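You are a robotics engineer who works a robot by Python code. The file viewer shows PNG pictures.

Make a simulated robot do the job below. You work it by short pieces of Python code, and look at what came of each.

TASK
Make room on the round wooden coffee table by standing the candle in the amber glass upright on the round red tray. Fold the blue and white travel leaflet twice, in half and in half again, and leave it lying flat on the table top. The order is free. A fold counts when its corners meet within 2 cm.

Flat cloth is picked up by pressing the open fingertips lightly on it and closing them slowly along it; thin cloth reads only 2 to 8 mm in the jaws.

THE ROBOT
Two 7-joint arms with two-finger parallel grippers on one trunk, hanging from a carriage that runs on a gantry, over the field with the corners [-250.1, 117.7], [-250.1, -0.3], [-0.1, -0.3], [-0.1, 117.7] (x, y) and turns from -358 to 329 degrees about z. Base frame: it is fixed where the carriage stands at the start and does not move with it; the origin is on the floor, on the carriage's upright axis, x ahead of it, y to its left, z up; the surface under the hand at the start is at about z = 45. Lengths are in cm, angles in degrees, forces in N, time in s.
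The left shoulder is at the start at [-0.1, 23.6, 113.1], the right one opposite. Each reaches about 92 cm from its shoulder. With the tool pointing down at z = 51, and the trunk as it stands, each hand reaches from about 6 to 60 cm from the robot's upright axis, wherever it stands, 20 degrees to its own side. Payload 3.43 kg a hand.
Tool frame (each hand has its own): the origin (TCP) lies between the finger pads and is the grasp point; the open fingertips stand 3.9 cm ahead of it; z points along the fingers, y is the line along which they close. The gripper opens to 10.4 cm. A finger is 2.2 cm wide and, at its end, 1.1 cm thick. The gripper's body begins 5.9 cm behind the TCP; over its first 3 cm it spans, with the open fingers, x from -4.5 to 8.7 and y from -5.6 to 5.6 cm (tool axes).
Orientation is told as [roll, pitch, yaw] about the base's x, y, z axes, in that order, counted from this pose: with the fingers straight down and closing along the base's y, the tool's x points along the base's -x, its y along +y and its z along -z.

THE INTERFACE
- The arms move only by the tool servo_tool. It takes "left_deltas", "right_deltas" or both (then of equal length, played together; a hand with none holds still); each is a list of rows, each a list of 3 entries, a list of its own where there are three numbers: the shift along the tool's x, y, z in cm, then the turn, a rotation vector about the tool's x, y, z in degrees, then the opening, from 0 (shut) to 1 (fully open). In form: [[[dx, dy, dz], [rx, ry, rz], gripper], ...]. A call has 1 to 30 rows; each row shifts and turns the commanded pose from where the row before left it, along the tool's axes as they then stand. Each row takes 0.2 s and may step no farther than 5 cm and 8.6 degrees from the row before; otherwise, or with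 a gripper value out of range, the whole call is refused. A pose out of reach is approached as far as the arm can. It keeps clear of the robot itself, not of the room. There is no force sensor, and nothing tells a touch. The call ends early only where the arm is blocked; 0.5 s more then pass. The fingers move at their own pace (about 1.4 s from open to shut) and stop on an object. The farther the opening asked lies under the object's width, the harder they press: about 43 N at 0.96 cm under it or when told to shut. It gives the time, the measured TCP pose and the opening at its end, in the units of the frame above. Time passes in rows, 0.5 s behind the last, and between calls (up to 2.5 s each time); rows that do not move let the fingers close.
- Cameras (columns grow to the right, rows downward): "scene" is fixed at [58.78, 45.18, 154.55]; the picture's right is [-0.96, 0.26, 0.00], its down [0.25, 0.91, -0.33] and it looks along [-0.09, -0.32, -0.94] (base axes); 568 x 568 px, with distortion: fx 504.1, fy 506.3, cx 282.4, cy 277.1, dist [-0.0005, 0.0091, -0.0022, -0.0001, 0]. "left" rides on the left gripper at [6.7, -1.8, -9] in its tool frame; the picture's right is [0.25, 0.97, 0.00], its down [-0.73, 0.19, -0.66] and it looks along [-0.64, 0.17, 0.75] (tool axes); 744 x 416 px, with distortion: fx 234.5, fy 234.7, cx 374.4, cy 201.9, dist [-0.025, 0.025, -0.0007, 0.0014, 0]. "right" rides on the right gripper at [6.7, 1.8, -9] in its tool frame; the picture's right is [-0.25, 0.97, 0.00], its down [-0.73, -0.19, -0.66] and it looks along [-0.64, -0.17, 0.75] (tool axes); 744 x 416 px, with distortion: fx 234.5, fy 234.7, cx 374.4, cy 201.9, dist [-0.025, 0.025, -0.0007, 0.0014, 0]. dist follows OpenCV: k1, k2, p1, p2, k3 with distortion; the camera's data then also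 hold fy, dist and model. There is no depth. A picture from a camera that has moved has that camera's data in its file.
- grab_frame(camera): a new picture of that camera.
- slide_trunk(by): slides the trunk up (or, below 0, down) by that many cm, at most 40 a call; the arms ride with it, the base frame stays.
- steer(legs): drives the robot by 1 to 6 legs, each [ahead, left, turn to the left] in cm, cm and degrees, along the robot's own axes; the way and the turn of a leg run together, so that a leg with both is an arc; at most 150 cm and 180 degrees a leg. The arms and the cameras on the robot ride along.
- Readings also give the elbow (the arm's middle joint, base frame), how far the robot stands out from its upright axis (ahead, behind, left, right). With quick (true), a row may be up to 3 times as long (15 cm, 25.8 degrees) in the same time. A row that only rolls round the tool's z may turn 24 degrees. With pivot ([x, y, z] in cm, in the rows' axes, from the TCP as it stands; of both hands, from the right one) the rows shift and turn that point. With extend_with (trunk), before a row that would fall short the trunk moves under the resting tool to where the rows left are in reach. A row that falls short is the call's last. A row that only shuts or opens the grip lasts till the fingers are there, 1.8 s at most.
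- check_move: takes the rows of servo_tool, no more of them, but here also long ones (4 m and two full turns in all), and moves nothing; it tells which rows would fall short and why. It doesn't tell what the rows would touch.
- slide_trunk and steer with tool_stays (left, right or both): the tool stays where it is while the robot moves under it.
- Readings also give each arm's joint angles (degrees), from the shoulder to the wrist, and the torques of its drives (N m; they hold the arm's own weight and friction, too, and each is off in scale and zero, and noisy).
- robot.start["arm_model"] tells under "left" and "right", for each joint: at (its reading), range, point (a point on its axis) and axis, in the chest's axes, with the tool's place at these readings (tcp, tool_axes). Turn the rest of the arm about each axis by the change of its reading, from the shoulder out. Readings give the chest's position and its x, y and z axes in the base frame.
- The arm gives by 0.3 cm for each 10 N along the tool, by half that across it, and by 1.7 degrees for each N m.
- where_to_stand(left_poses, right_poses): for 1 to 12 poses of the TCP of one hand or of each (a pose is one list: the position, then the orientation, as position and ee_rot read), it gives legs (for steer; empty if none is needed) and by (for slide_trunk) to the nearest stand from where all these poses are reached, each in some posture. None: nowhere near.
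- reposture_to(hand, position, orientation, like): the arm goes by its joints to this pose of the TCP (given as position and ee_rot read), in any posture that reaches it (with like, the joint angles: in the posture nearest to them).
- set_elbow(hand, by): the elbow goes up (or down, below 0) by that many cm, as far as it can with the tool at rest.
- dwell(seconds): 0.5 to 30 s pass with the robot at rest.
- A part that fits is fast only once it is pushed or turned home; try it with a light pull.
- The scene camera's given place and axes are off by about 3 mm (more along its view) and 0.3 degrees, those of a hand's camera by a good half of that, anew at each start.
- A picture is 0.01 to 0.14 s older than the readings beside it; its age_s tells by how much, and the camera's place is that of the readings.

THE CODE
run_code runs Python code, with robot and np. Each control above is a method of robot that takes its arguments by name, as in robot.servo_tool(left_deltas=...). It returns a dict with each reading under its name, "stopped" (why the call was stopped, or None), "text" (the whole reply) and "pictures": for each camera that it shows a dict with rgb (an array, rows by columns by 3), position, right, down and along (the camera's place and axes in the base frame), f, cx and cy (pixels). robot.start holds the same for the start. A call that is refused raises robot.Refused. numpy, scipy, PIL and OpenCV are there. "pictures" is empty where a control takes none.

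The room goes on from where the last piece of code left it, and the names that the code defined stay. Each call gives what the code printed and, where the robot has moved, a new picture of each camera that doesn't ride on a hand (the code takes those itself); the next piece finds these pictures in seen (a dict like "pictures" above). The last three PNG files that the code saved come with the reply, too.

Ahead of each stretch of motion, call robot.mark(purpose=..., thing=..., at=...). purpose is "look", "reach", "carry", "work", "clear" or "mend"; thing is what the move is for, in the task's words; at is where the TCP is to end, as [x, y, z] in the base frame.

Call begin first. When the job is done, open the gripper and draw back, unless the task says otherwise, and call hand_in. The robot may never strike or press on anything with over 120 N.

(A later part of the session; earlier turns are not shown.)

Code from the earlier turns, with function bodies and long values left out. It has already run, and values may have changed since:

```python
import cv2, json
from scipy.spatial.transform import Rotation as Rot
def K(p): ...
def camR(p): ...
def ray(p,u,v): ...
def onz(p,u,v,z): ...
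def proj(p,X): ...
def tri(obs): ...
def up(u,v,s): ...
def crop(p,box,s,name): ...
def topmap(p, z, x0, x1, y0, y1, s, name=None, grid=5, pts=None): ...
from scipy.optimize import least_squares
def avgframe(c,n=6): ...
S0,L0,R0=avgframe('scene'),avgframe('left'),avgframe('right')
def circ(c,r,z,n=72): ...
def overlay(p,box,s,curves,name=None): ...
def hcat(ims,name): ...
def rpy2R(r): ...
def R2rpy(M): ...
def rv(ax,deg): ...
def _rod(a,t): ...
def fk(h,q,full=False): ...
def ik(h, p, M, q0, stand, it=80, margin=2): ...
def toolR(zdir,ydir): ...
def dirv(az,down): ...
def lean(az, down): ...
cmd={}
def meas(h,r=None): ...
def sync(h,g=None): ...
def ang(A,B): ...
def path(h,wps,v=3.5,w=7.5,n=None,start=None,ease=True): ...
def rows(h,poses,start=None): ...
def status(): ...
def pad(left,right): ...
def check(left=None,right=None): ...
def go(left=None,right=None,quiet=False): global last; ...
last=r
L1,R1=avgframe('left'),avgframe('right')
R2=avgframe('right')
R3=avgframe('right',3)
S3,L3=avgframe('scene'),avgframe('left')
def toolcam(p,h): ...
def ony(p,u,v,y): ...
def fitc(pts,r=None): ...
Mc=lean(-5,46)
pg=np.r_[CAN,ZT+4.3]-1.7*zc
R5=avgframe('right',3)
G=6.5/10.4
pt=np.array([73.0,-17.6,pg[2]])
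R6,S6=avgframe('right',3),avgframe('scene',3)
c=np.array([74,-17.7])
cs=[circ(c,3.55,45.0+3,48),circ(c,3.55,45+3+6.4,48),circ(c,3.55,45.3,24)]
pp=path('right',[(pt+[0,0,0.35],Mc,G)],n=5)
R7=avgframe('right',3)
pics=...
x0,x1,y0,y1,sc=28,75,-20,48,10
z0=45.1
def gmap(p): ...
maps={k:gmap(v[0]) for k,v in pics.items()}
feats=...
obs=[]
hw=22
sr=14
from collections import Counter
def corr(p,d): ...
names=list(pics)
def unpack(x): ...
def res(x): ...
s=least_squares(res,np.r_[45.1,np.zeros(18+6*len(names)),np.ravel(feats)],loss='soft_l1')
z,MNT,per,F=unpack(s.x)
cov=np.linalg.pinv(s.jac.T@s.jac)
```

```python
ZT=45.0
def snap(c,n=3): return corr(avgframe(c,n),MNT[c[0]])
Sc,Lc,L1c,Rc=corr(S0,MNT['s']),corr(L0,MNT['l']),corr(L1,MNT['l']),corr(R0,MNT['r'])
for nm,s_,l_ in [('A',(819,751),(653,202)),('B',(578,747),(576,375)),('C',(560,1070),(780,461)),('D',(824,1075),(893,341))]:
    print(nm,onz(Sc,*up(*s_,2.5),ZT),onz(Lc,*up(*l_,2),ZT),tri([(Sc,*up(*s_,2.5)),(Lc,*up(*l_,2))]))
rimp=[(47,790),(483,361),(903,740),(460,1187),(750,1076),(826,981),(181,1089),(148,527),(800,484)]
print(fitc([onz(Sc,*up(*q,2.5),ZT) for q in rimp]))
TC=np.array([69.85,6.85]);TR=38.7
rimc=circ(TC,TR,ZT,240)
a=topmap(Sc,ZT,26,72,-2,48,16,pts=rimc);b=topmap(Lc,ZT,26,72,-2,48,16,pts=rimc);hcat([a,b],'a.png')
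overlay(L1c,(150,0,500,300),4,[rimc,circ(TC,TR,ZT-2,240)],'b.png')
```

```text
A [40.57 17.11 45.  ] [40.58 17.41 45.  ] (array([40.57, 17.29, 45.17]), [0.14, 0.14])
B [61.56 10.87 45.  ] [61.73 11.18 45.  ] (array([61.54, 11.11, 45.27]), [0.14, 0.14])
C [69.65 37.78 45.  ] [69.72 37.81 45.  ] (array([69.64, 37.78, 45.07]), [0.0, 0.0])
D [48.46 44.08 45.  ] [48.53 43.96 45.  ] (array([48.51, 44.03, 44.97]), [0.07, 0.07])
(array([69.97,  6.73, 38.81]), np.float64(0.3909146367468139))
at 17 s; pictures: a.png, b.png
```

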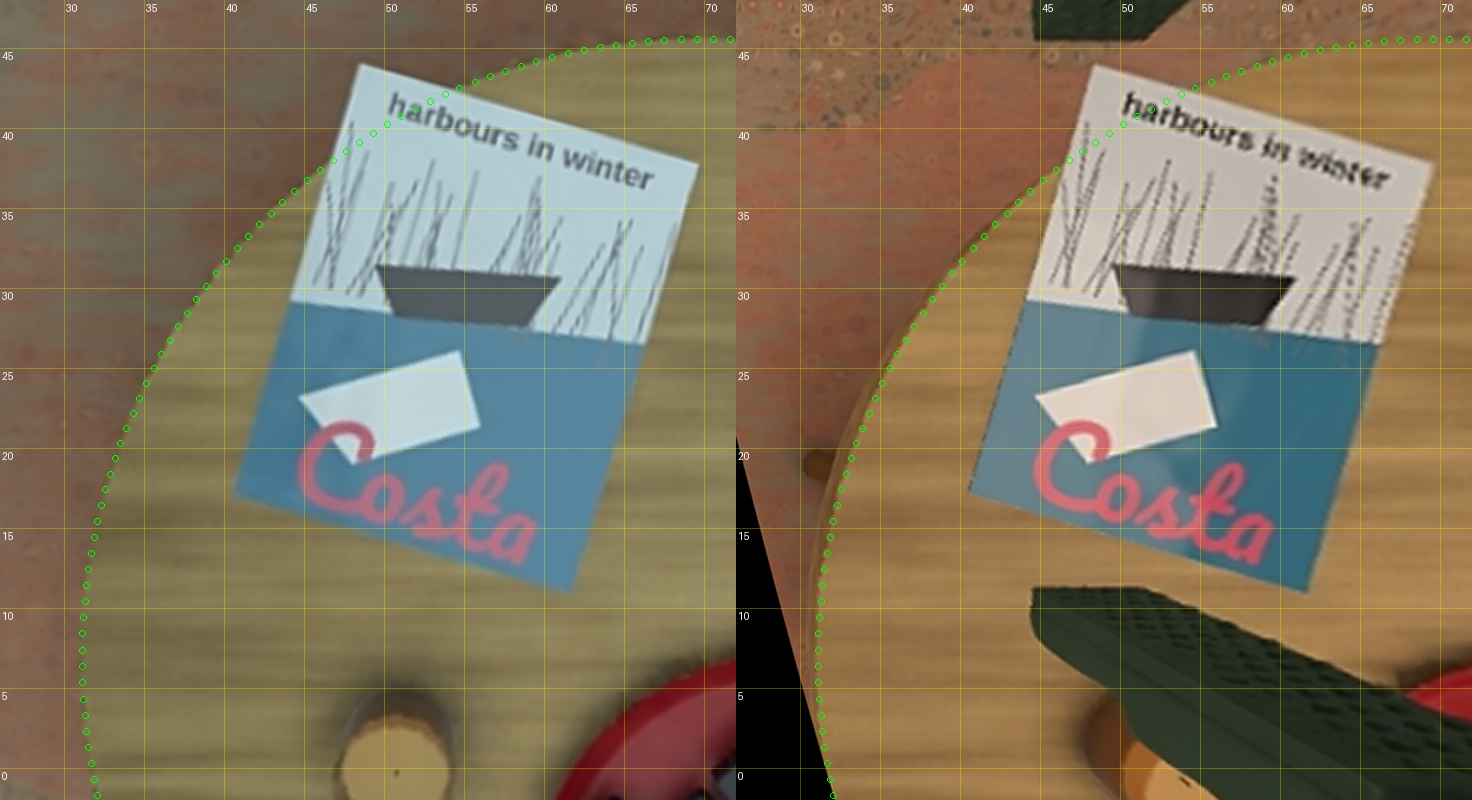

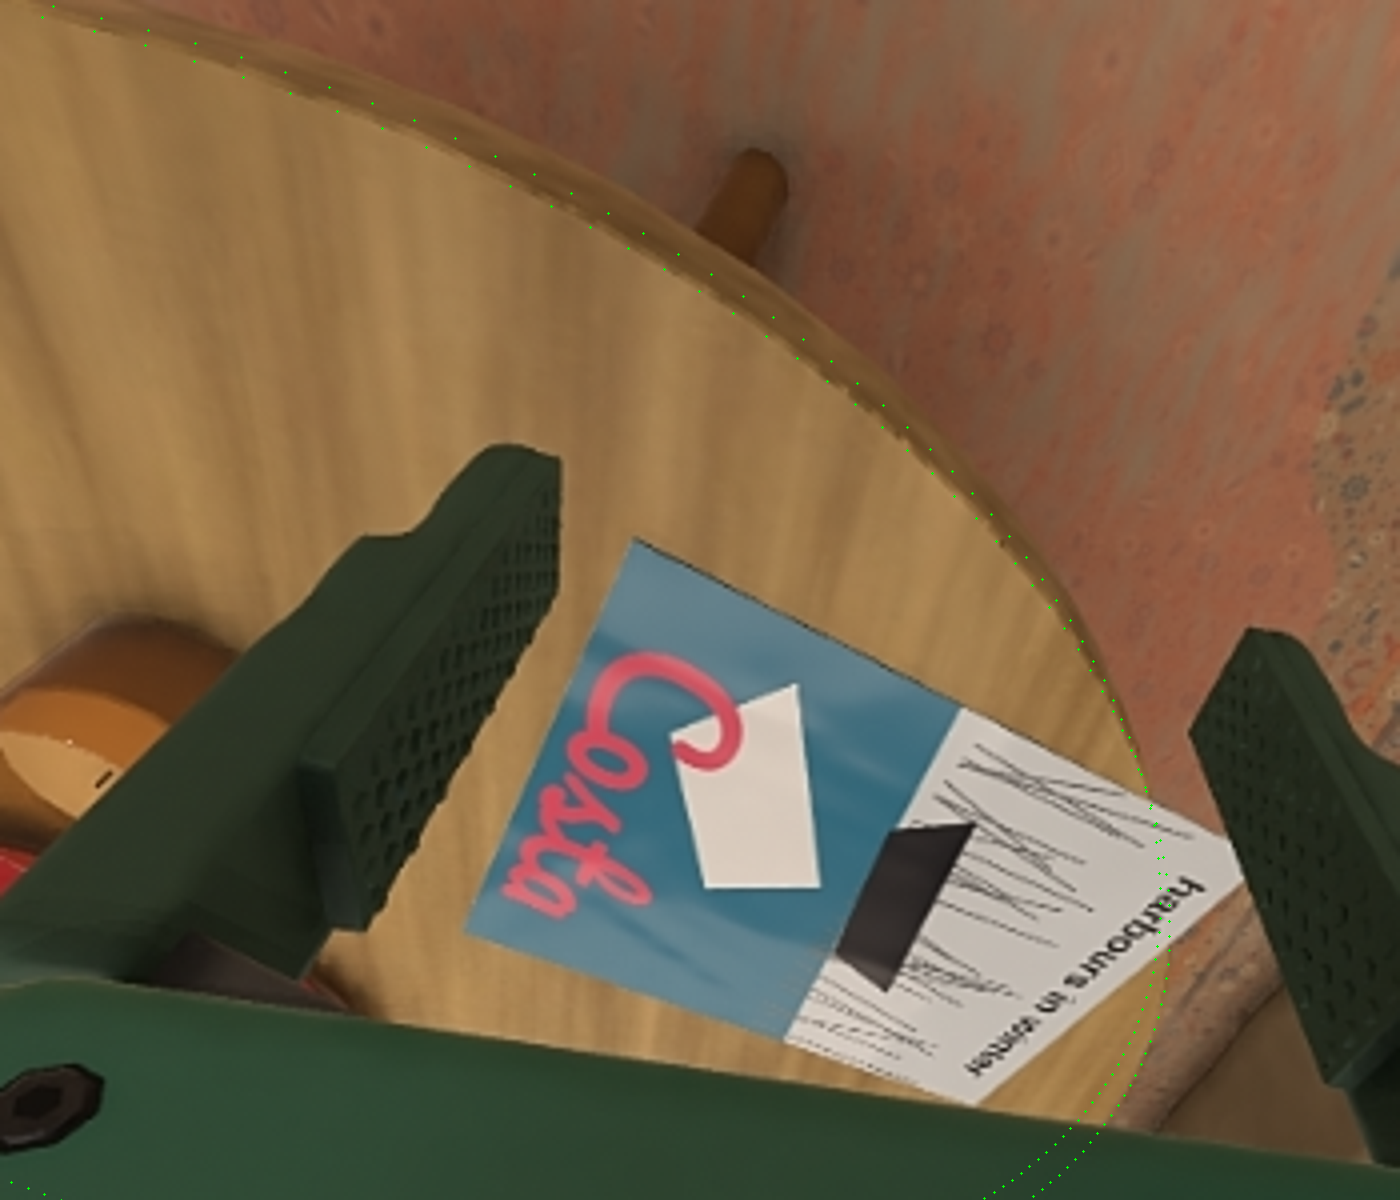

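```python
TC=np.array([69.9,6.8]);TR=38.8
UP=np.array([0,0,1.]); W_,H_=21.95,27.9
class Fr:
    def __init__(s,A,az): s.A=np.array([A[0],A[1],ZT]); s.az=az; s.e1=dirv(az,0); s.e2=dirv(az+90,0)
    def P(s,a,b,h=0): return s.A+a*s.e1+b*s.e2+h*UP
    def loc(s,p):
        d=np.array(p,float)-s.A[:len(p)]; return np.array([d[:2]@s.e1[:2],d[:2]@s.e2[:2]]+([d[2]] if len(p)>2 else []))
F0=Fr((40.57,17.25),-16.5)
def frame_at(az,cx,cy):
    e1,e2=dirv(az,0)[:2],dirv(az+90,0)[:2]; return Fr(TC-cx*e1-cy*e2,az)
def sim(h,poses,q0,stand=(0,0.05,0,99.25),every=1):
    q=np.array(q0,float)
    for i,(p,M,g) in enumerate(poses):
        q,e=ik(h,p,M,q,stand)
        if i%every==0 or e>0.1 or i==len(poses)-1: print(i,np.round(p,1),q.round(),round(e,1))
    return q
GB=H_-1.45; GA=2.9-3.9
def lgrip(F,sgn,th=0): return rv(F.e1,th)@toolR(F.e1,sgn*UP)
for sgn in(-1,1):
  F1=frame_at(-28,39.6,15.0)
  print('sgn',sgn,F1.A,F1.P(0,H_))
  pa=path('left',[(F0.P(GA-7,GB,2),lgrip(F0,sgn),0.3),(F0.P(GA,GB),None,None),(F1.P(GA,GB),lgrip(F1,sgn),0)])
  fold=[[F1.P(GA,14+12.5*np.cos(np.radians(t)),10*np.sin(np.radians(t))),lgrip(F1,sgn,t),0] for t in np.arange(7.5,181,7.5)]
  sim('left',pa+fold,last['left_joint angles'],every=5)
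```

```text
sgn -1 [27.89 12.15 45.  ] [40.99 36.78 45.  ]
0 [32.5 24.4 63.9] [   2.  -51.   69.   94.   58. -145.   57.] 0.0
5 [33.  34.5 59.4] [  32.  -45.   54.   97.   67. -124.   30.] 0.0
10 [35.  42.1 53.8] [  54.  -33.   44.   79.   89. -108.   15.] 0.0
15 [38.8 44.8 48.6] [ 57. -20.  30.  58. 113. -91.   1.] 0.0
20 [46.2 40.8 45. ] [ 44.  -5.  20.  42. 128. -81. -12.] 0.0
25 [39.4 35.9 46.3] [ 48. -20.  25.  55. 125. -93. -11.] 0.0
30 [37.7 32.8 52.1] [ 46. -34.  29.  74. 122. -89. -41.] 0.0
35 [34.3 26.4 54.9] [ 40. -47.  27.  89. 122. -82. -81.] 0.0
40 [30.6 19.5 53.7] [  27.  -54.   21.   96.  127.  -69. -133.] 0.0
44 [28.5 15.4 50. ] [  18.  -37.  -13.  109.  131.  -64. -170.] 1.1
45 [28.2 14.8 48.8] [  22.  -39.   -7.  106.  127.  -70. -170.] 2.7
46 [27.9 14.3 47.6] [  26.  -38.   -7.  105.  123.  -76. -170.] 4.3
47 [27.8 14.  46.3] [  30.  -37.   -7.  105.  119.  -81. -170.] 6.0
48 [27.7 13.9 45. ] [  32.  -36.   -7.  105.  116.  -85. -170.] 7.9
sgn 1 [27.89 12.15 45.  ] [40.99 36.78 45.  ]
0 [32.5 24.3 64. ] [   1.  -51.   69.   94.   58. -145.   56.] 0.0
5 [32.8 33.2 60.6] [  13.  -47.   40.  116.   30. -109.    5.] 0.0
10 [34.1 40.8 55.8] [ 34. -46.  21. 118.  33. -57. -67.] 0.0
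15 [36.8 44.2 51.1] [  51.  -28.    6.  101.   91.  -57. -147.] 0.0
18 [39.1 44.8 48.3] [  54.   -5.  -13.   89.  114.  -77. -170.] 0.5
19 [40.  44.9 47.4] [  55.   -5.   -4.   79.  117.  -85. -170.] 2.0
20 [42.  44.7 46.3] [  53.   -1.   -4.   74.  117.  -86. -170.] 3.2
21 [46.2 43.6 45.2] [  47.    2.   -4.   72.  114.  -78. -170.] 4.3
22 [47.  42.2 45. ] [  45.    2.   -4.   71.  113.  -78. -170.] 4.4
23 [45.8 40.4 45. ] [  45.    1.   -4.   71.  115.  -83. -170.] 4.1
24 [43.8 38.7 45. ] [  46.   -1.   -4.   73.  117.  -88. -170.] 3.6
25 [41.6 37.2 45. ] [  47.   -4.   -4.   75.  119.  -92. -170.] 3.2
26 [40.  36.3 45. ] [  49.   -6.   -4.   76.  120.  -95. -170.] 2.9
27 [39.4 36.  45. ] [  49.   -6.   -4.   76.  120.  -96. -170.] 2.8
28 [39.4 35.9 46.3] [  50.   -8.   -4.   82.  118.  -98. -170.] 4.1
29 [39.3 35.6 47.6] [  50.   -9.   -4.   87.  116. -100. -170.] 5.4
30 [39.  35.2 48.8] [  50.  -10.   -4.   92.  115. -102. -170.] 6.7
31 [38.7 34.5 50. ] [  50.  -11.   -4.   97.  114. -104. -170.] 8.1
32 [38.2 33.7 51.1] [  50.  -12.   -4.  101.  114. -107. -170.] 9.5
33 [37.7 32.8 52.1] [  50.  -13.   -4.  106.  114. -111. -170.] 11.0
34 [37.2 31.7 52.9] [  50.  -14.   -4.  109.  115. -116. -170.] 12.4
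35 [36.5 30.5 53.7] [  50.  -14.   -4.  113.  117. -121. -170.] 14.0
36 [35.8 29.2 54.2] [  51.  -14.   -4.  115.  122. -129. -170.] 15.4
37 [35.1 27.8 54.7] [  54.  -13.   -4.  113.  136. -144. -170.] 16.7
38 [34.3 26.4 54.9] [  58.  -15.   -4.  111.  155. -162. -170.] 17.3
39 [33.6 25.  55. ] [  57.  -17.   -4.  116.  154. -162. -170.] 18.7
40 [32.8 23.5 54.9] [  55.  -18.   -4.  121.  152. -162. -170.] 20.3
41 [32.1 22.1 54.7] [  52.  -18.   -4.  125.  149. -162. -170.] 22.1
42 [31.3 20.8 54.2] [  48.  -18.   -4.  130.  146. -162. -170.] 23.9
43 [30.6 19.5 53.7] [  43.  -17.   -4.  134.  141. -162. -170.] 25.8
44 [30.  18.3 52.9] [  36.  -16.   -4.  138.  135. -162. -170.] 27.7
45 [29.4 17.2 52.1] [  27.  -12.   -8.  139.  125. -162. -170.] 29.2
46 [28.9 16.2 51.1] [  16.  -11.   -8.  139.  114. -162. -170.] 30.7
47 [28.5 15.4 50. ] [   8.  -10.   -8.  139.  105. -162. -170.] 32.2
48 [28.2 14.8 48.8] [  -6.  -10.   -8.  139.   90. -162. -170.] 33.3
49 [27.9 14.3 47.6] [ -25.  -32.  -24.  108. -162.  -44.  -69.] 3.1
50 [27.8 14.  46.3] [ -25.  -30.  -24.  105. -162.  -46.  -75.] 2.9
51 [27.7 13.9 45. ] [ -25.  -29.  -24.  102. -162.  -48.  -82.] 2.8
at 17 s; pictures: none, as the robot has not moved
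```

```python
ST=(0,0.05,0,99.25)
for az in(-25,-33):
  for sgn in(-1,1):
    F1=frame_at(az,39.6,15.0)
    p0=[F0.P(GA-7,GB,0),lgrip(F0,sgn),0.3]
    q,e=ik('left',p0[0],p0[1],[50,-15,30,60,-20,80,100*-sgn],ST)
    print('az',az,'sgn',sgn,F1.A,q.round(),e)
    pa=path('left',[(F0.P(GA,GB),None,None),(F1.P(GA,GB),lgrip(F1,sgn),0)],start=p0)
    fold=[[F1.P(GA,14+12.5*np.cos(np.radians(t)),10*np.sin(np.radians(t))+t/180*1.5),lgrip(F1,sgn,t),0] for t in np.arange(7.5,181,7.5)]
    qq=q
    for i,(p,M,g) in enumerate(pa+fold):
        qq,e=ik('left',p,M,qq,ST)
        if i%6==0 or i==len(pa+fold)-1: print(i,p.round(1),qq.round(),round(e,1))
```

```text
az -25 sgn -1 [27.67  9.94 45.  ] [  54.  -10.   20.   48. -105.   87.  121.] 0.00011560845368045412
0 [42.1 44.7 45. ] [  52.   -8.   20.   46. -103.   85.  121.] 0.0
6 [39.8 35.3 45. ] [  45.  -20.   23.   56. -104.   87.  121.] 0.0
12 [36.9 32.  51.4] [  45.  -36.   27.   76. -107.   85.   93.] 0.0
18 [33.4 24.5 55.6] [ 36. -51.  25.  95. -99.  74.  52.] 0.0
24 [29.5 16.2 54. ] [  9. -56.  16. 101. -68.  51.  -5.] 0.0
30 [27.4 11.8 47.7] [-19. -47.   6.  93. -21.  43. -86.] 0.0
31 [27.4 11.7 46.5] [-20. -45.   5.  91. -20.  45. -95.] 0.0
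az -25 sgn 1 [27.67  9.94 45.  ] [  54.  -11.   23.   46. -105.   88.  -59.] 0.000272845669292434
0 [42.1 44.7 45. ] [  52.   -9.   22.   44. -103.   85.  -59.] 0.0
6 [39.8 35.3 45. ] [  45.  -21.   26.   53. -104.   87.  -59.] 0.0
12 [36.9 32.  51.4] [  45.  -38.   30.   74. -106.   85.  -87.] 0.0
18 [33.4 24.5 55.6] [  36.  -53.   27.   93.  -99.   74. -128.] 0.0
24 [29.5 16.2 54. ] [  13.  -39.  -19.  123.  -82.   51. -170.] 1.9
30 [27.4 11.8 47.7] [ -27.  -31.  -24.  109. -162.  -43.  -77.] 0.8
31 [27.4 11.7 46.5] [ -27.  -30.  -24.  106. -162.  -45.  -83.] 0.8
az -33 sgn -1 [28.52 15.79 45.  ] [  54.  -10.   20.   48. -105.   87.  121.] 0.00011560845368045412
0 [42.1 44.7 45. ] [  52.   -8.   20.   46. -102.   85.  121.] 0.0
6 [42.1 38.5 45. ] [  48.   -5.   18.   44. -115.   99.  117.] 0.0
12 [40.1 35.5 52.4] [  47.  -23.   25.   69. -116.   96.   86.] 0.0
18 [35.3 28.1 55.8] [  43.  -40.   24.   89. -113.   91.   45.] 0.0
24 [30.5 20.7 53.2] [  35.  -48.   17.   96. -104.   83.   -6.] 0.0
30 [28.5 17.6 46.5] [ 28. -42.   9.  87. -95.  79. -62.] 0.0
az -33 sgn 1 [28.52 15.79 45.  ] [  54.  -11.   23.   46. -105.   88.  -59.] 0.000272845669292434
0 [42.1 44.7 45. ] [  52.   -9.   22.   44. -102.   85.  -59.] 0.0
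6 [42.1 38.5 45. ] [  48.   -6.   20.   42. -115.   99.  -63.] 0.0
12 [40.1 35.5 52.4] [  47.  -24.   28.   67. -116.   96.  -94.] 0.0
18 [35.3 28.1 55.8] [  43.  -42.   27.   87. -113.   91. -135.] 0.0
24 [30.5 20.7 53.2] [  31.  -33.  -17.  120. -107.   75. -170.] 3.0
30 [28.5 17.6 46.5] [ -10.  -39.  -17.  126. -110.   13. -170.] 10.3
at 17 s; pictures: none, as the robot has not moved
```

```python
F1=frame_at(-33,39.8,15.0)
def tipT(tip,M): return np.array(tip)-3.9*M[:,2]
Mpin=lean(F1.az+90,55)
pin_tip=F1.P(13.5,2.3,1.1*np.cos(np.radians(55)))
pin=tipT(pin_tip,Mpin)
wait=pin+7*UP-4*F1.e2
p0=cmd['right'][0]
g1=8.7/10.4
robot.mark(purpose='clear',thing='candle in the amber glass',at=wait.round(1).tolist())
pp=[[p0,Mc,g1]]+path('right',[(p0+[-3.5,0.3,5.5],Mc,g1),(p0+[-12,4,10],lean(8,50),0.9),(wait,Mpin,0.9)],v=4.0,start=[p0,Mc,g1])
print(len(pp)); sim('right',pp,last['right_joint angles'],every=4); check(right=pp)
go(right=pp)
# left joint-space swing
preL=F0.P(GA-8,GB,1.0); ML=lgrip(F0,-1)
qL,e=ik('left',preL,ML,[54,-10,20,48,-105,87,121],ST); print(qL,e,R2rpy(ML))
gp=np.array([[x,y,z] for x,y,z in [(0,6.3,3.9),(0,-6.3,3.9),(8.7,-1.8,-9),(3,5.6,-5.9),(3,-5.6,-5.9),(-4.5,5.6,-5.9),(-4.5,-5.6,-5.9),(0,0,-21)]])
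for u in np.linspace(0,1,11):
    T,M=fk('left',np.array(last['left_joint angles'])*(1-u)+qL*u); T=T+[0,0.05,99.25]; X=T+gp@M.T
    rr=np.hypot(*(X[:,:2]-TC).T)-TR; d=np.hypot(np.maximum(rr,0),np.maximum(X[:,2]-ZT,0))
    print(round(u,1),T,M[:,2],d.min().round(1))
```

```text
17
0 [ 73.  -17.6  51.2] [ -7.  28.  22.  29.  -3. -42.  31.] 0.0
4 [ 67.4 -16.7  58.4] [ -8.   4.  43.  48.   9. -61.  28.] 0.0
8 [ 55.5 -10.3  61.1] [-12. -22.  56.  69.  26. -76.  13.] 0.0
12 [44.5 -1.8 59.4] [-21. -36.  57.  81.  36. -80.   0.] 0.0
16 [37.5  5.2 55.8] [-31. -38.  55.  81.  38. -78.  -6.] 0.0
every row is in reach
left pos [32.51 23.98 64.13] err [ 0.02 -0.03  0.05] rot err [0.  0.1 0. ] open 10.4 q [0.5, -51.1, 69.8, 93.0, 58.4, -145.8, 57.9] tau [-0.33, 5.44, 14.16, 9.61, -0.04, 0.1, 0.01]
right pos [37.33  5.26 55.84] err [-0.2   0.02  0.01] rot err [-0.04  0.12  0.06] open 9.37 q [-31.1, -38.3, 54.2, 81.5, 38.1, -78.3, -6.1] tau [0.53, 6.67, 18.37, 13.54, 0.48, 0.49, -0.04]
t 21.1 chest [-0.04, 0.04, 99.25] stopped None
[  55.64  -12.6    21.69   50.87 -106.94   88.82  122.61] 0.00041839291017824377 [-90.    0.   73.5]
0.0 [32.53 23.93 63.98] [-0.  0. -1.] 15.1
0.1 [36.51 27.63 59.9 ] [ 0.14  0.02 -0.99] 11.3
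0.2 [40.6  33.8  56.66] [ 0.3   0.15 -0.94] 8.9
0.3 [43.68 41.34 54.88] [ 0.45  0.34 -0.83] 8.7
0.4 [45.52 48.5  54.63] [ 0.57  0.51 -0.64] 11.4
0.5 [46.49 53.71 55.24] [ 0.68  0.61 -0.42] 10.8
0.6 [47.   56.15 55.58] [ 0.78  0.58 -0.22] 10.9
0.7 [47.03 55.81 54.68] [ 0.89  0.44 -0.08] 10.5
0.8 [46.07 53.27 52.27] [ 0.97  0.22 -0.02] 10.0
0.9 [43.57 49.4  48.97] [ 1.   -0.03 -0.01] 10.8
1.0 [39.45 45.17 46.  ] [ 0.96 -0.28 -0.  ] 7.0
at 21 s; pictures: scene
```

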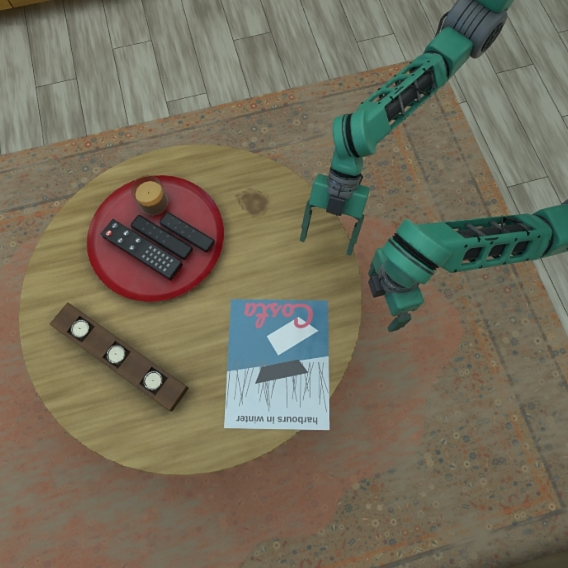

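```python
print(onz(Sc,540,555,40),onz(Sc,540,555,5))
preL=F0.P(GA-7,GB,0.5)
qL,e=ik('left',preL,ML,qL,ST)
robot.mark(purpose='reach',thing='travel leaflet',at=F0.P(GA,GB).round(1).tolist())
r=robot.reposture_to(hand='left',position=preL.tolist(),orientation=R2rpy(ML).tolist(),like=qL.tolist()); last=r
cmd['left']=[preL,ML,1.0]; status()
L8,R8=snap('left'),snap('right')
def outline(F,h=0,a1=W_,b1=H_,a0=0,b0=0,n=30):
    c=[(a0,b0),(a1,b0),(a1,b1),(a0,b1),(a0,b0)]
    return np.array([F.P(*(np.array(c[i])*(1-u)+np.array(c[i+1])*u),h) for i in range(4) for u in np.linspace(0,1,n)])
rimc=circ(TC,TR,ZT,480)
overlay(L8,(0,0,744,416),2,[outline(F0),rimc],'a.png')
overlay(R8,(0,0,744,416),2,[outline(F0)],'b.png')
```

```text
[14.09 78.63 40.  ] [ 0.45 88.75  5.  ]
left pos [40.41 44.86 45.52] err [-0.   -0.02  0.02] rot err [ 0.16 -0.15  0.1 ] open 10.4 q [53.9, -10.9, 20.4, 49.9, -104.9, 86.9, 122.2] tau [-0.06, 9.73, 11.64, 7.87, 0.91, 1.11, 0.03]
right pos [37.28  5.24 55.85] err [-0.25 -0.    0.02] rot err [0.05 0.26 0.07] open 9.37 q [-31.0, -37.7, 53.2, 82.4, 38.3, -78.9, -5.8] tau [-0.1, 6.74, 18.28, 13.96, 0.41, 0.59, 0.01]
t 26.8 chest [-0.17, 0.01, 99.1] stopped None
at 27 s; pictures: scene, a.png, b.png
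```

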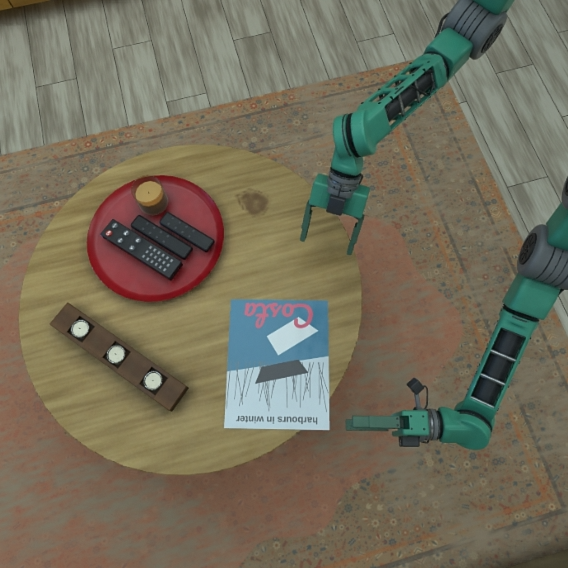

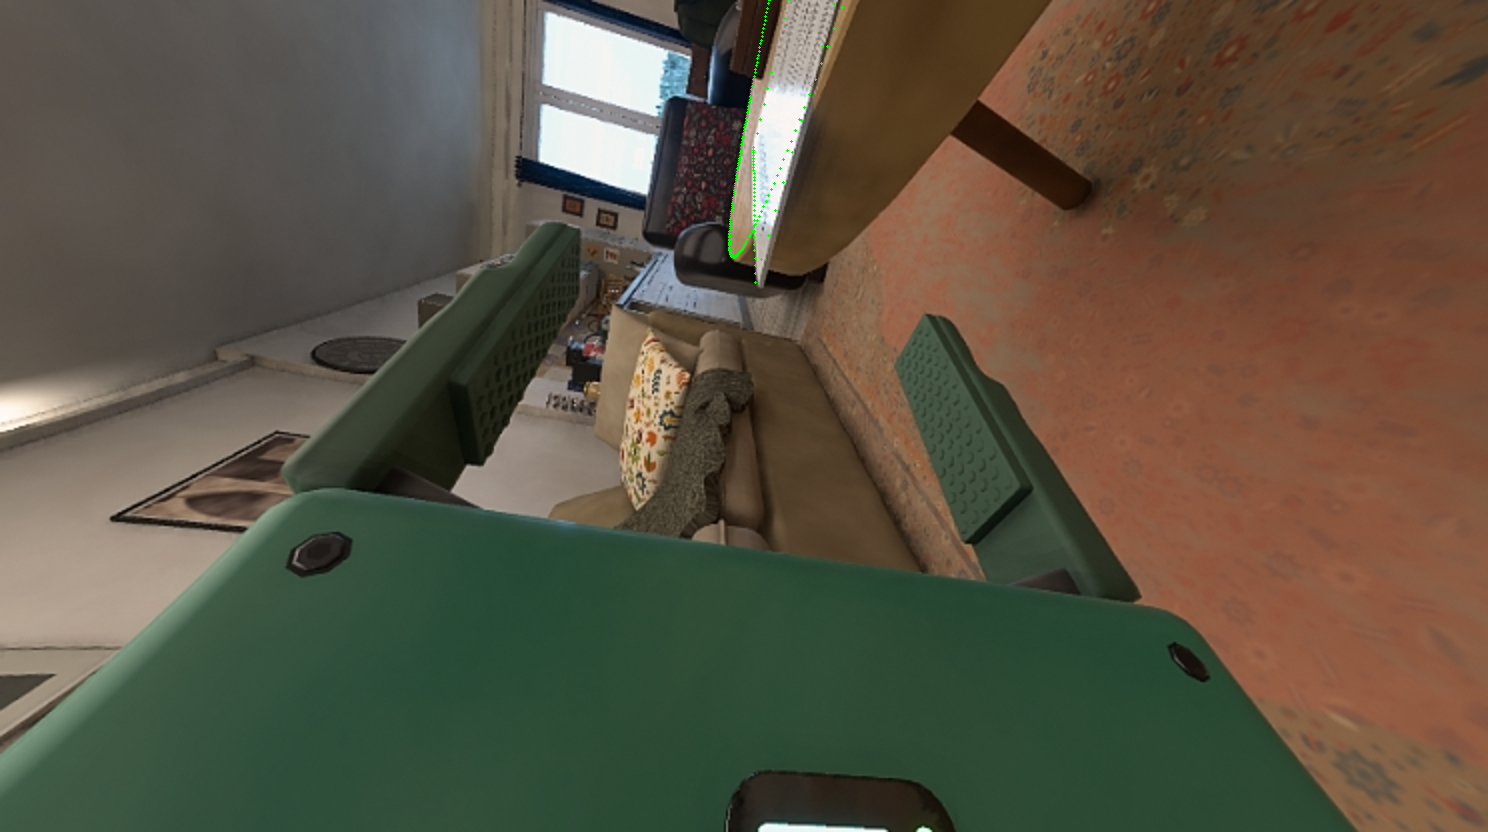

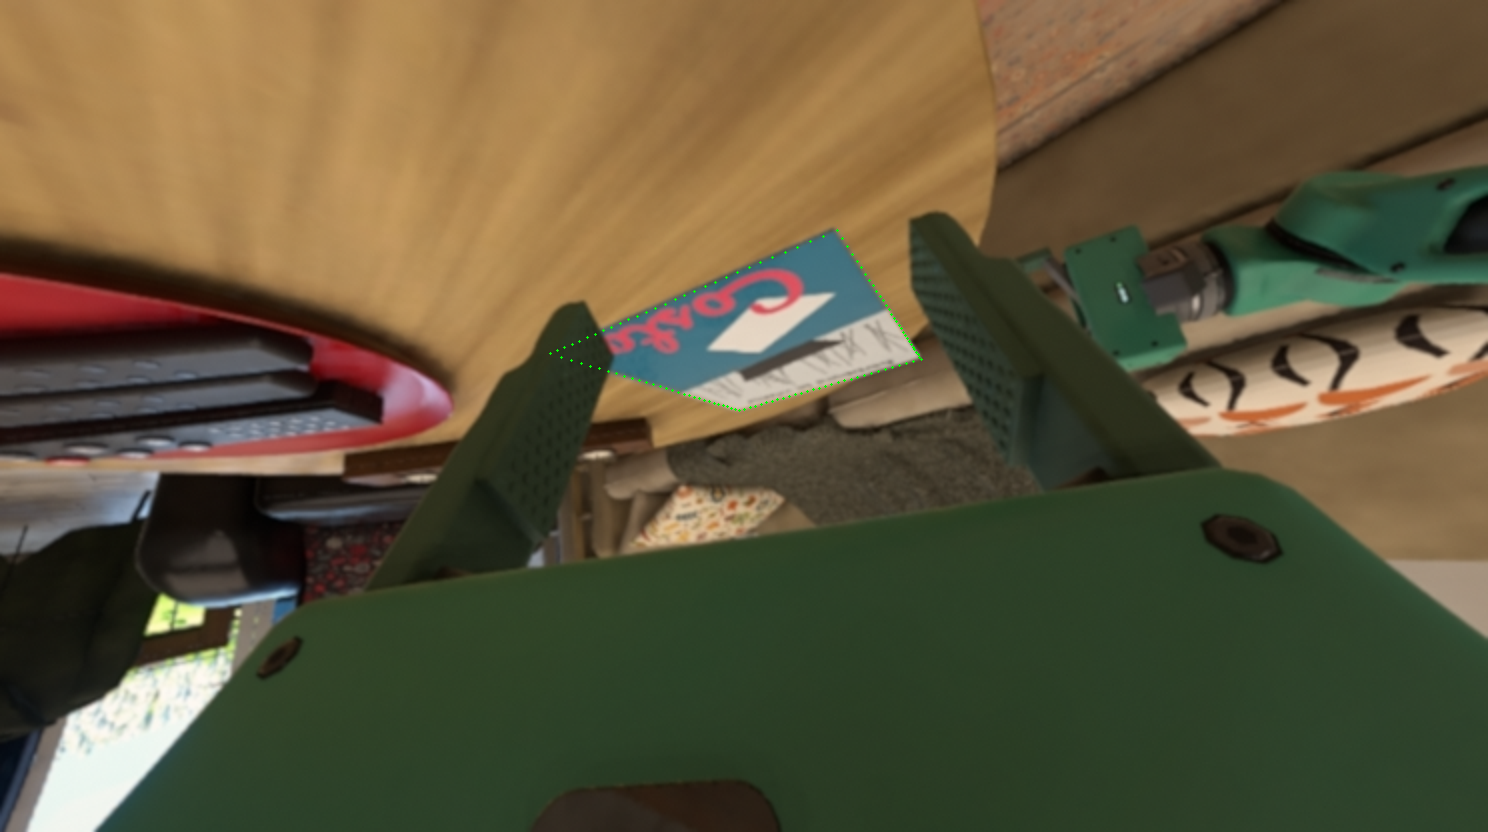

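```python
hcat([overlay(L8,(350,0,440,160),7,[]),overlay(L8,(350,0,440,160),7,[outline(F0),rimc])],'a.png')
for b in(GB-1.1,GB,GB+1.1):
    print(np.hypot(*(F0.P(GA+3.9,b)[:2]-TC))-TR)
```

```text
0.2617271169478741
1.0310860626616005
1.8156658015526048
at 27 s; pictures: a.png
```

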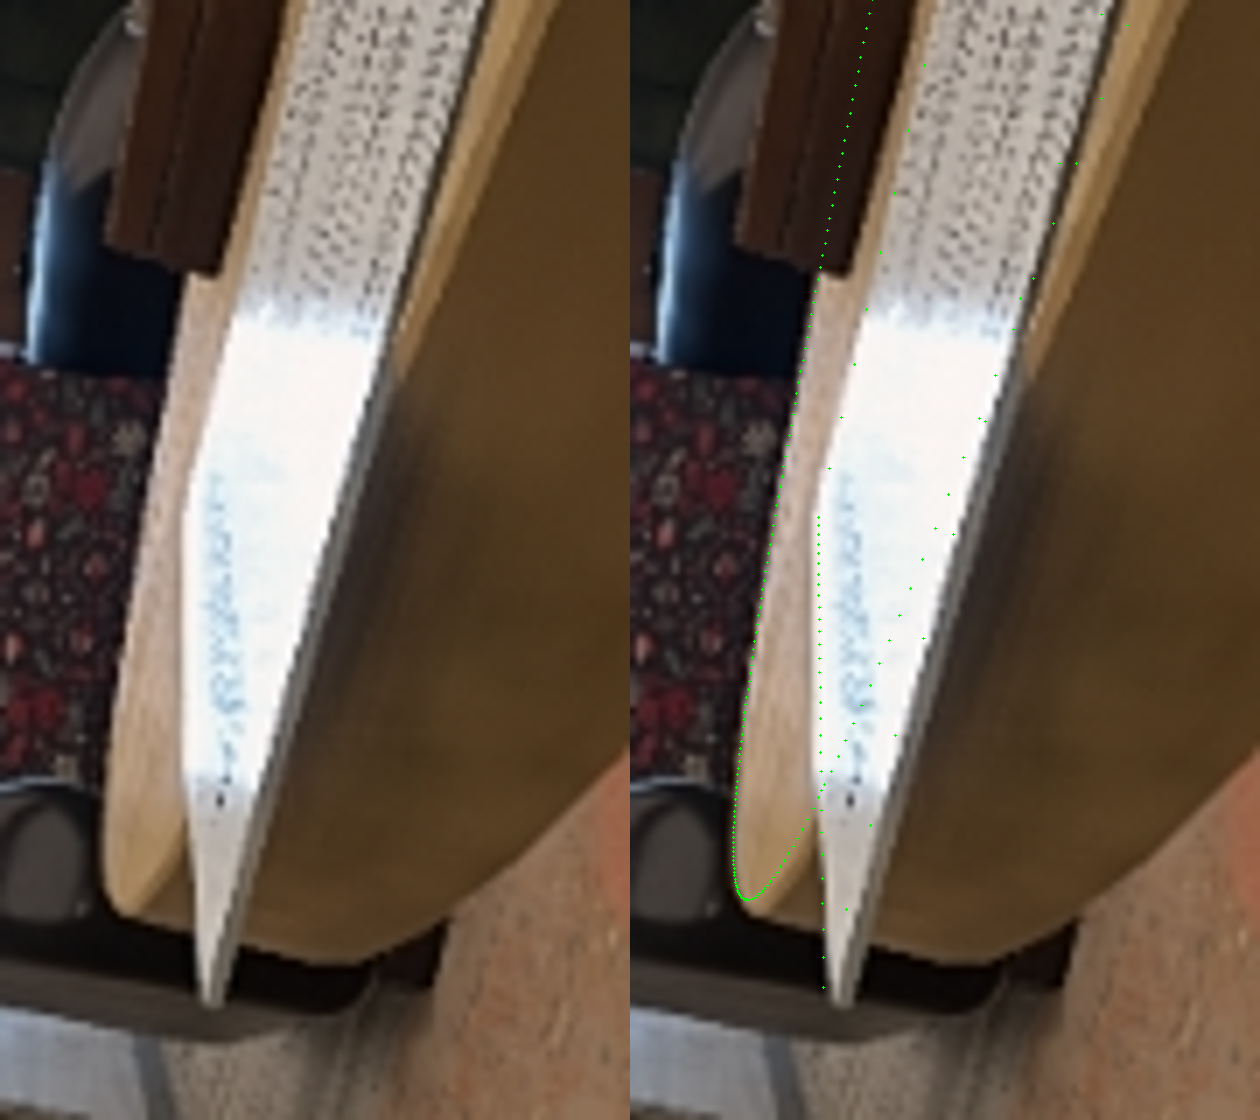

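```python
GA=2.5-3.9; GB=H_-1.35
pgL=F0.P(GA,GB,0.05)
robot.mark(purpose='reach',thing='travel leaflet',at=pgL.round(1).tolist())
pp=path('left',[(pgL,ML,0.2)],v=2.0,n=6)
go(left=pp+[[pgL,ML,0.0]])
L9,R9,S9=snap('left'),snap('right'),snap('scene')
overlay(L9,(186,0,558,300),4,[outline(F0)],'a.png')
topmap(S9,ZT,26,76,0,52,20,'b.png',pts=outline(F0))
```

```text
left pos [46.78 43.06 45.21] err [ 0.01 -0.04  0.16] rot err [ 0.23 -0.28 -0.  ] open 0.18 q [44.1, -3.2, 17.9, 43.0, -94.9, 77.3, 122.0] tau [-0.5, 11.39, 12.26, 8.28, 0.84, 1.0, 0.02]
right pos [37.29  5.25 55.85] err [-0.24  0.01  0.02] rot err [0.05 0.26 0.07] open 9.37 q [-31.0, -37.7, 53.2, 82.4, 38.3, -78.9, -5.8] tau [-0.18, 6.69, 17.82, 13.65, 0.44, 0.58, 0.05]
t 29.3 chest [-0.16, 0.02, 99.1] stopped None
at 29 s; pictures: scene, a.png, b.png
```

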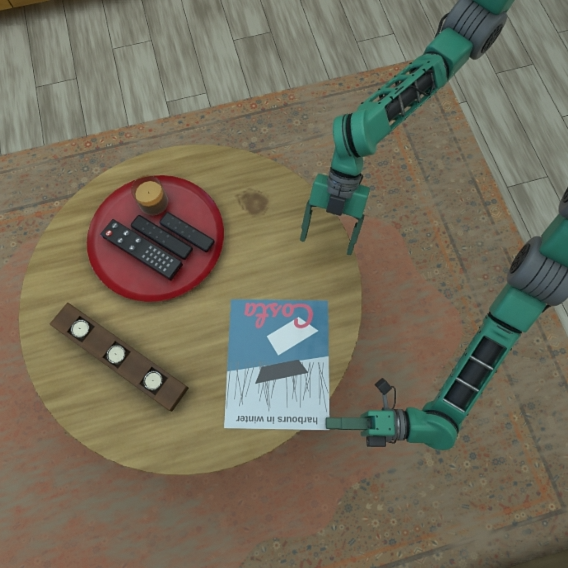

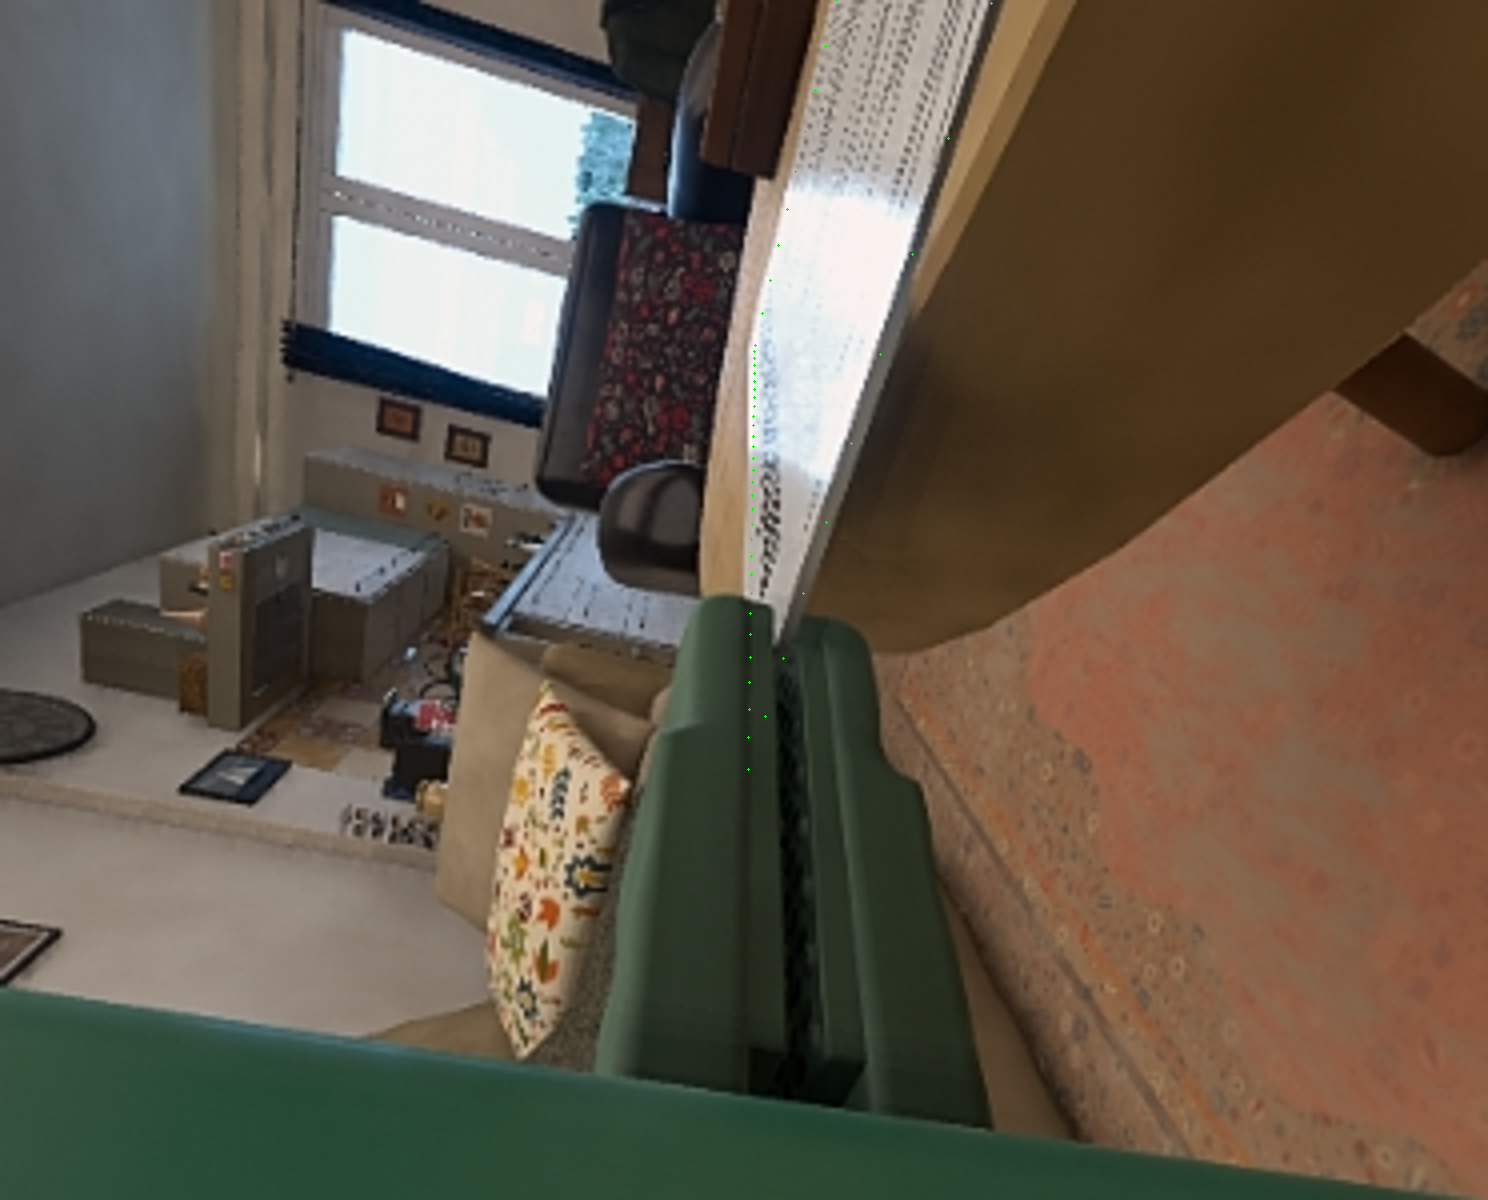

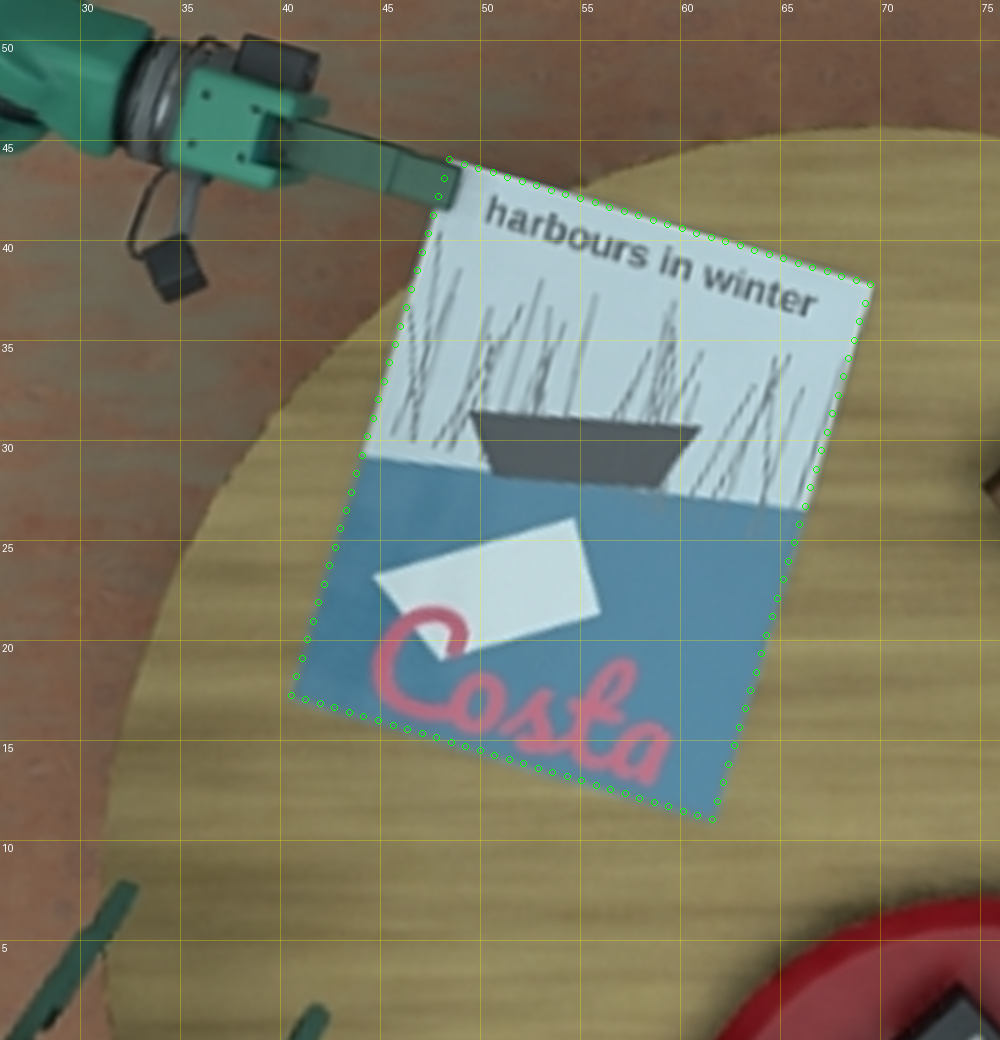

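```python
LT=toolcam(L9,'left'); print(LT['position'])
def onx(p,u,v,x):
    o,d=ray(p,u,v); return o+d*(x-o[0])/d[0]
def cu(u,v,box,s): return ((u+.5)/s-.5+box[0],(v+.5)/s-.5+box[1])
bx=(186,0,558,300)
for uv in[(770,606),(745,597),(705,598),(700,725),(668,727),(783,1050),(750,1048),(805,622),(850,622),(885,772),(917,785),(828,1050),(862,1065)]: print('closed',uv,onx(LT,*cu(*uv,bx,4),1.1))
for uv in[(579,228),(545,223),(500,266),(482,269),(468,385),(447,380),(925,314),(945,318),(1022,484),(1032,490)]: print('open',uv,onx(LT,*up(*uv,2),1.1))
print(F0.loc([48.95,43.6]),F0.loc([48.45,41.5]))
```

```text
[ 6.82 -1.79 -9.24]
closed (770, 606) [ 1.1  -0.12  1.61]
closed (745, 597) [ 1.1  -0.45  1.7 ]
closed (705, 598) [ 1.1  -0.97  1.43]
closed (700, 725) [ 1.1  -0.91 -1.27]
closed (668, 727) [ 1.1  -1.24 -1.42]
closed (783, 1050) [ 1.1  -0.1  -5.12]
closed (750, 1048) [ 1.1  -0.35 -5.15]
closed (805, 622) [1.1  0.35 1.41]
closed (850, 622) [1.1  0.97 1.68]
closed (885, 772) [ 1.1   1.12 -1.42]
closed (917, 785) [ 1.1   1.47 -1.53]
closed (828, 1050) [ 1.1   0.26 -5.06]
closed (862, 1065) [ 1.1   0.52 -5.15]
open (579, 228) [ 1.1  -5.1   3.48]
open (545, 223) [ 1.1  -5.94  3.29]
open (500, 266) [ 1.1  -6.04  0.59]
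open (482, 269) [ 1.1  -6.3   0.29]
open (468, 385) [ 1.1  -5.04 -3.33]
open (447, 380) [ 1.1  -5.37 -3.3 ]
open (925, 314) [1.1  5.23 3.36]
open (945, 318) [1.1  5.93 3.42]
open (1022, 484) [ 1.1   5.31 -3.24]
open (1032, 490) [ 1.1   5.47 -3.36]
[ 0.55 27.64] [ 0.67 25.49]
at 29 s; pictures: none, as the robot has not moved
```

```python
def ztip(g): return 2.05+1.85*g
def tipT(tip,M,g): return np.array(tip)-ztip(g)*M[:,2]
GA=2.45-2.05
p0=cmd['left'][0]; pgL=F0.P(GA,GB,0.0)
robot.mark(purpose='mend',thing='travel leaflet',at=pgL.round(1).tolist())
pp=[[p0,ML,0.1]]+path('left',[(pgL,ML,0.1)],n=3,start=[p0,ML,0.1])
go(left=pp+[[pgL,ML,0.0]])
L9,S9=snap('left'),snap('scene')
overlay(L9,(186,0,558,300),4,[outline(F0)],'a.png')
topmap(S9,ZT,26,76,0,52,20,'b.png',pts=outline(F0))
```

```text
left pos [48.47 42.65 45.  ] err [-0.02  0.06  0.  ] rot err [-0.06 -0.19 -0.  ] open 0.18 q [41.7, -0.3, 16.8, 40.5, -92.3, 75.3, 121.5] tau [-0.64, 11.96, 12.58, 8.14, 0.79, 0.99, 0.03]
right pos [37.29  5.25 55.85] err [-0.24  0.01  0.02] rot err [0.05 0.26 0.07] open 9.37 q [-31.0, -37.7, 53.2, 82.4, 38.3, -78.9, -5.8] tau [0.25, 6.34, 17.76, 14.18, 0.45, 0.57, -0.01]
t 31.9 chest [-0.16, 0.02, 99.1] stopped None
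at 32 s; pictures: scene, a.png, b.png
```

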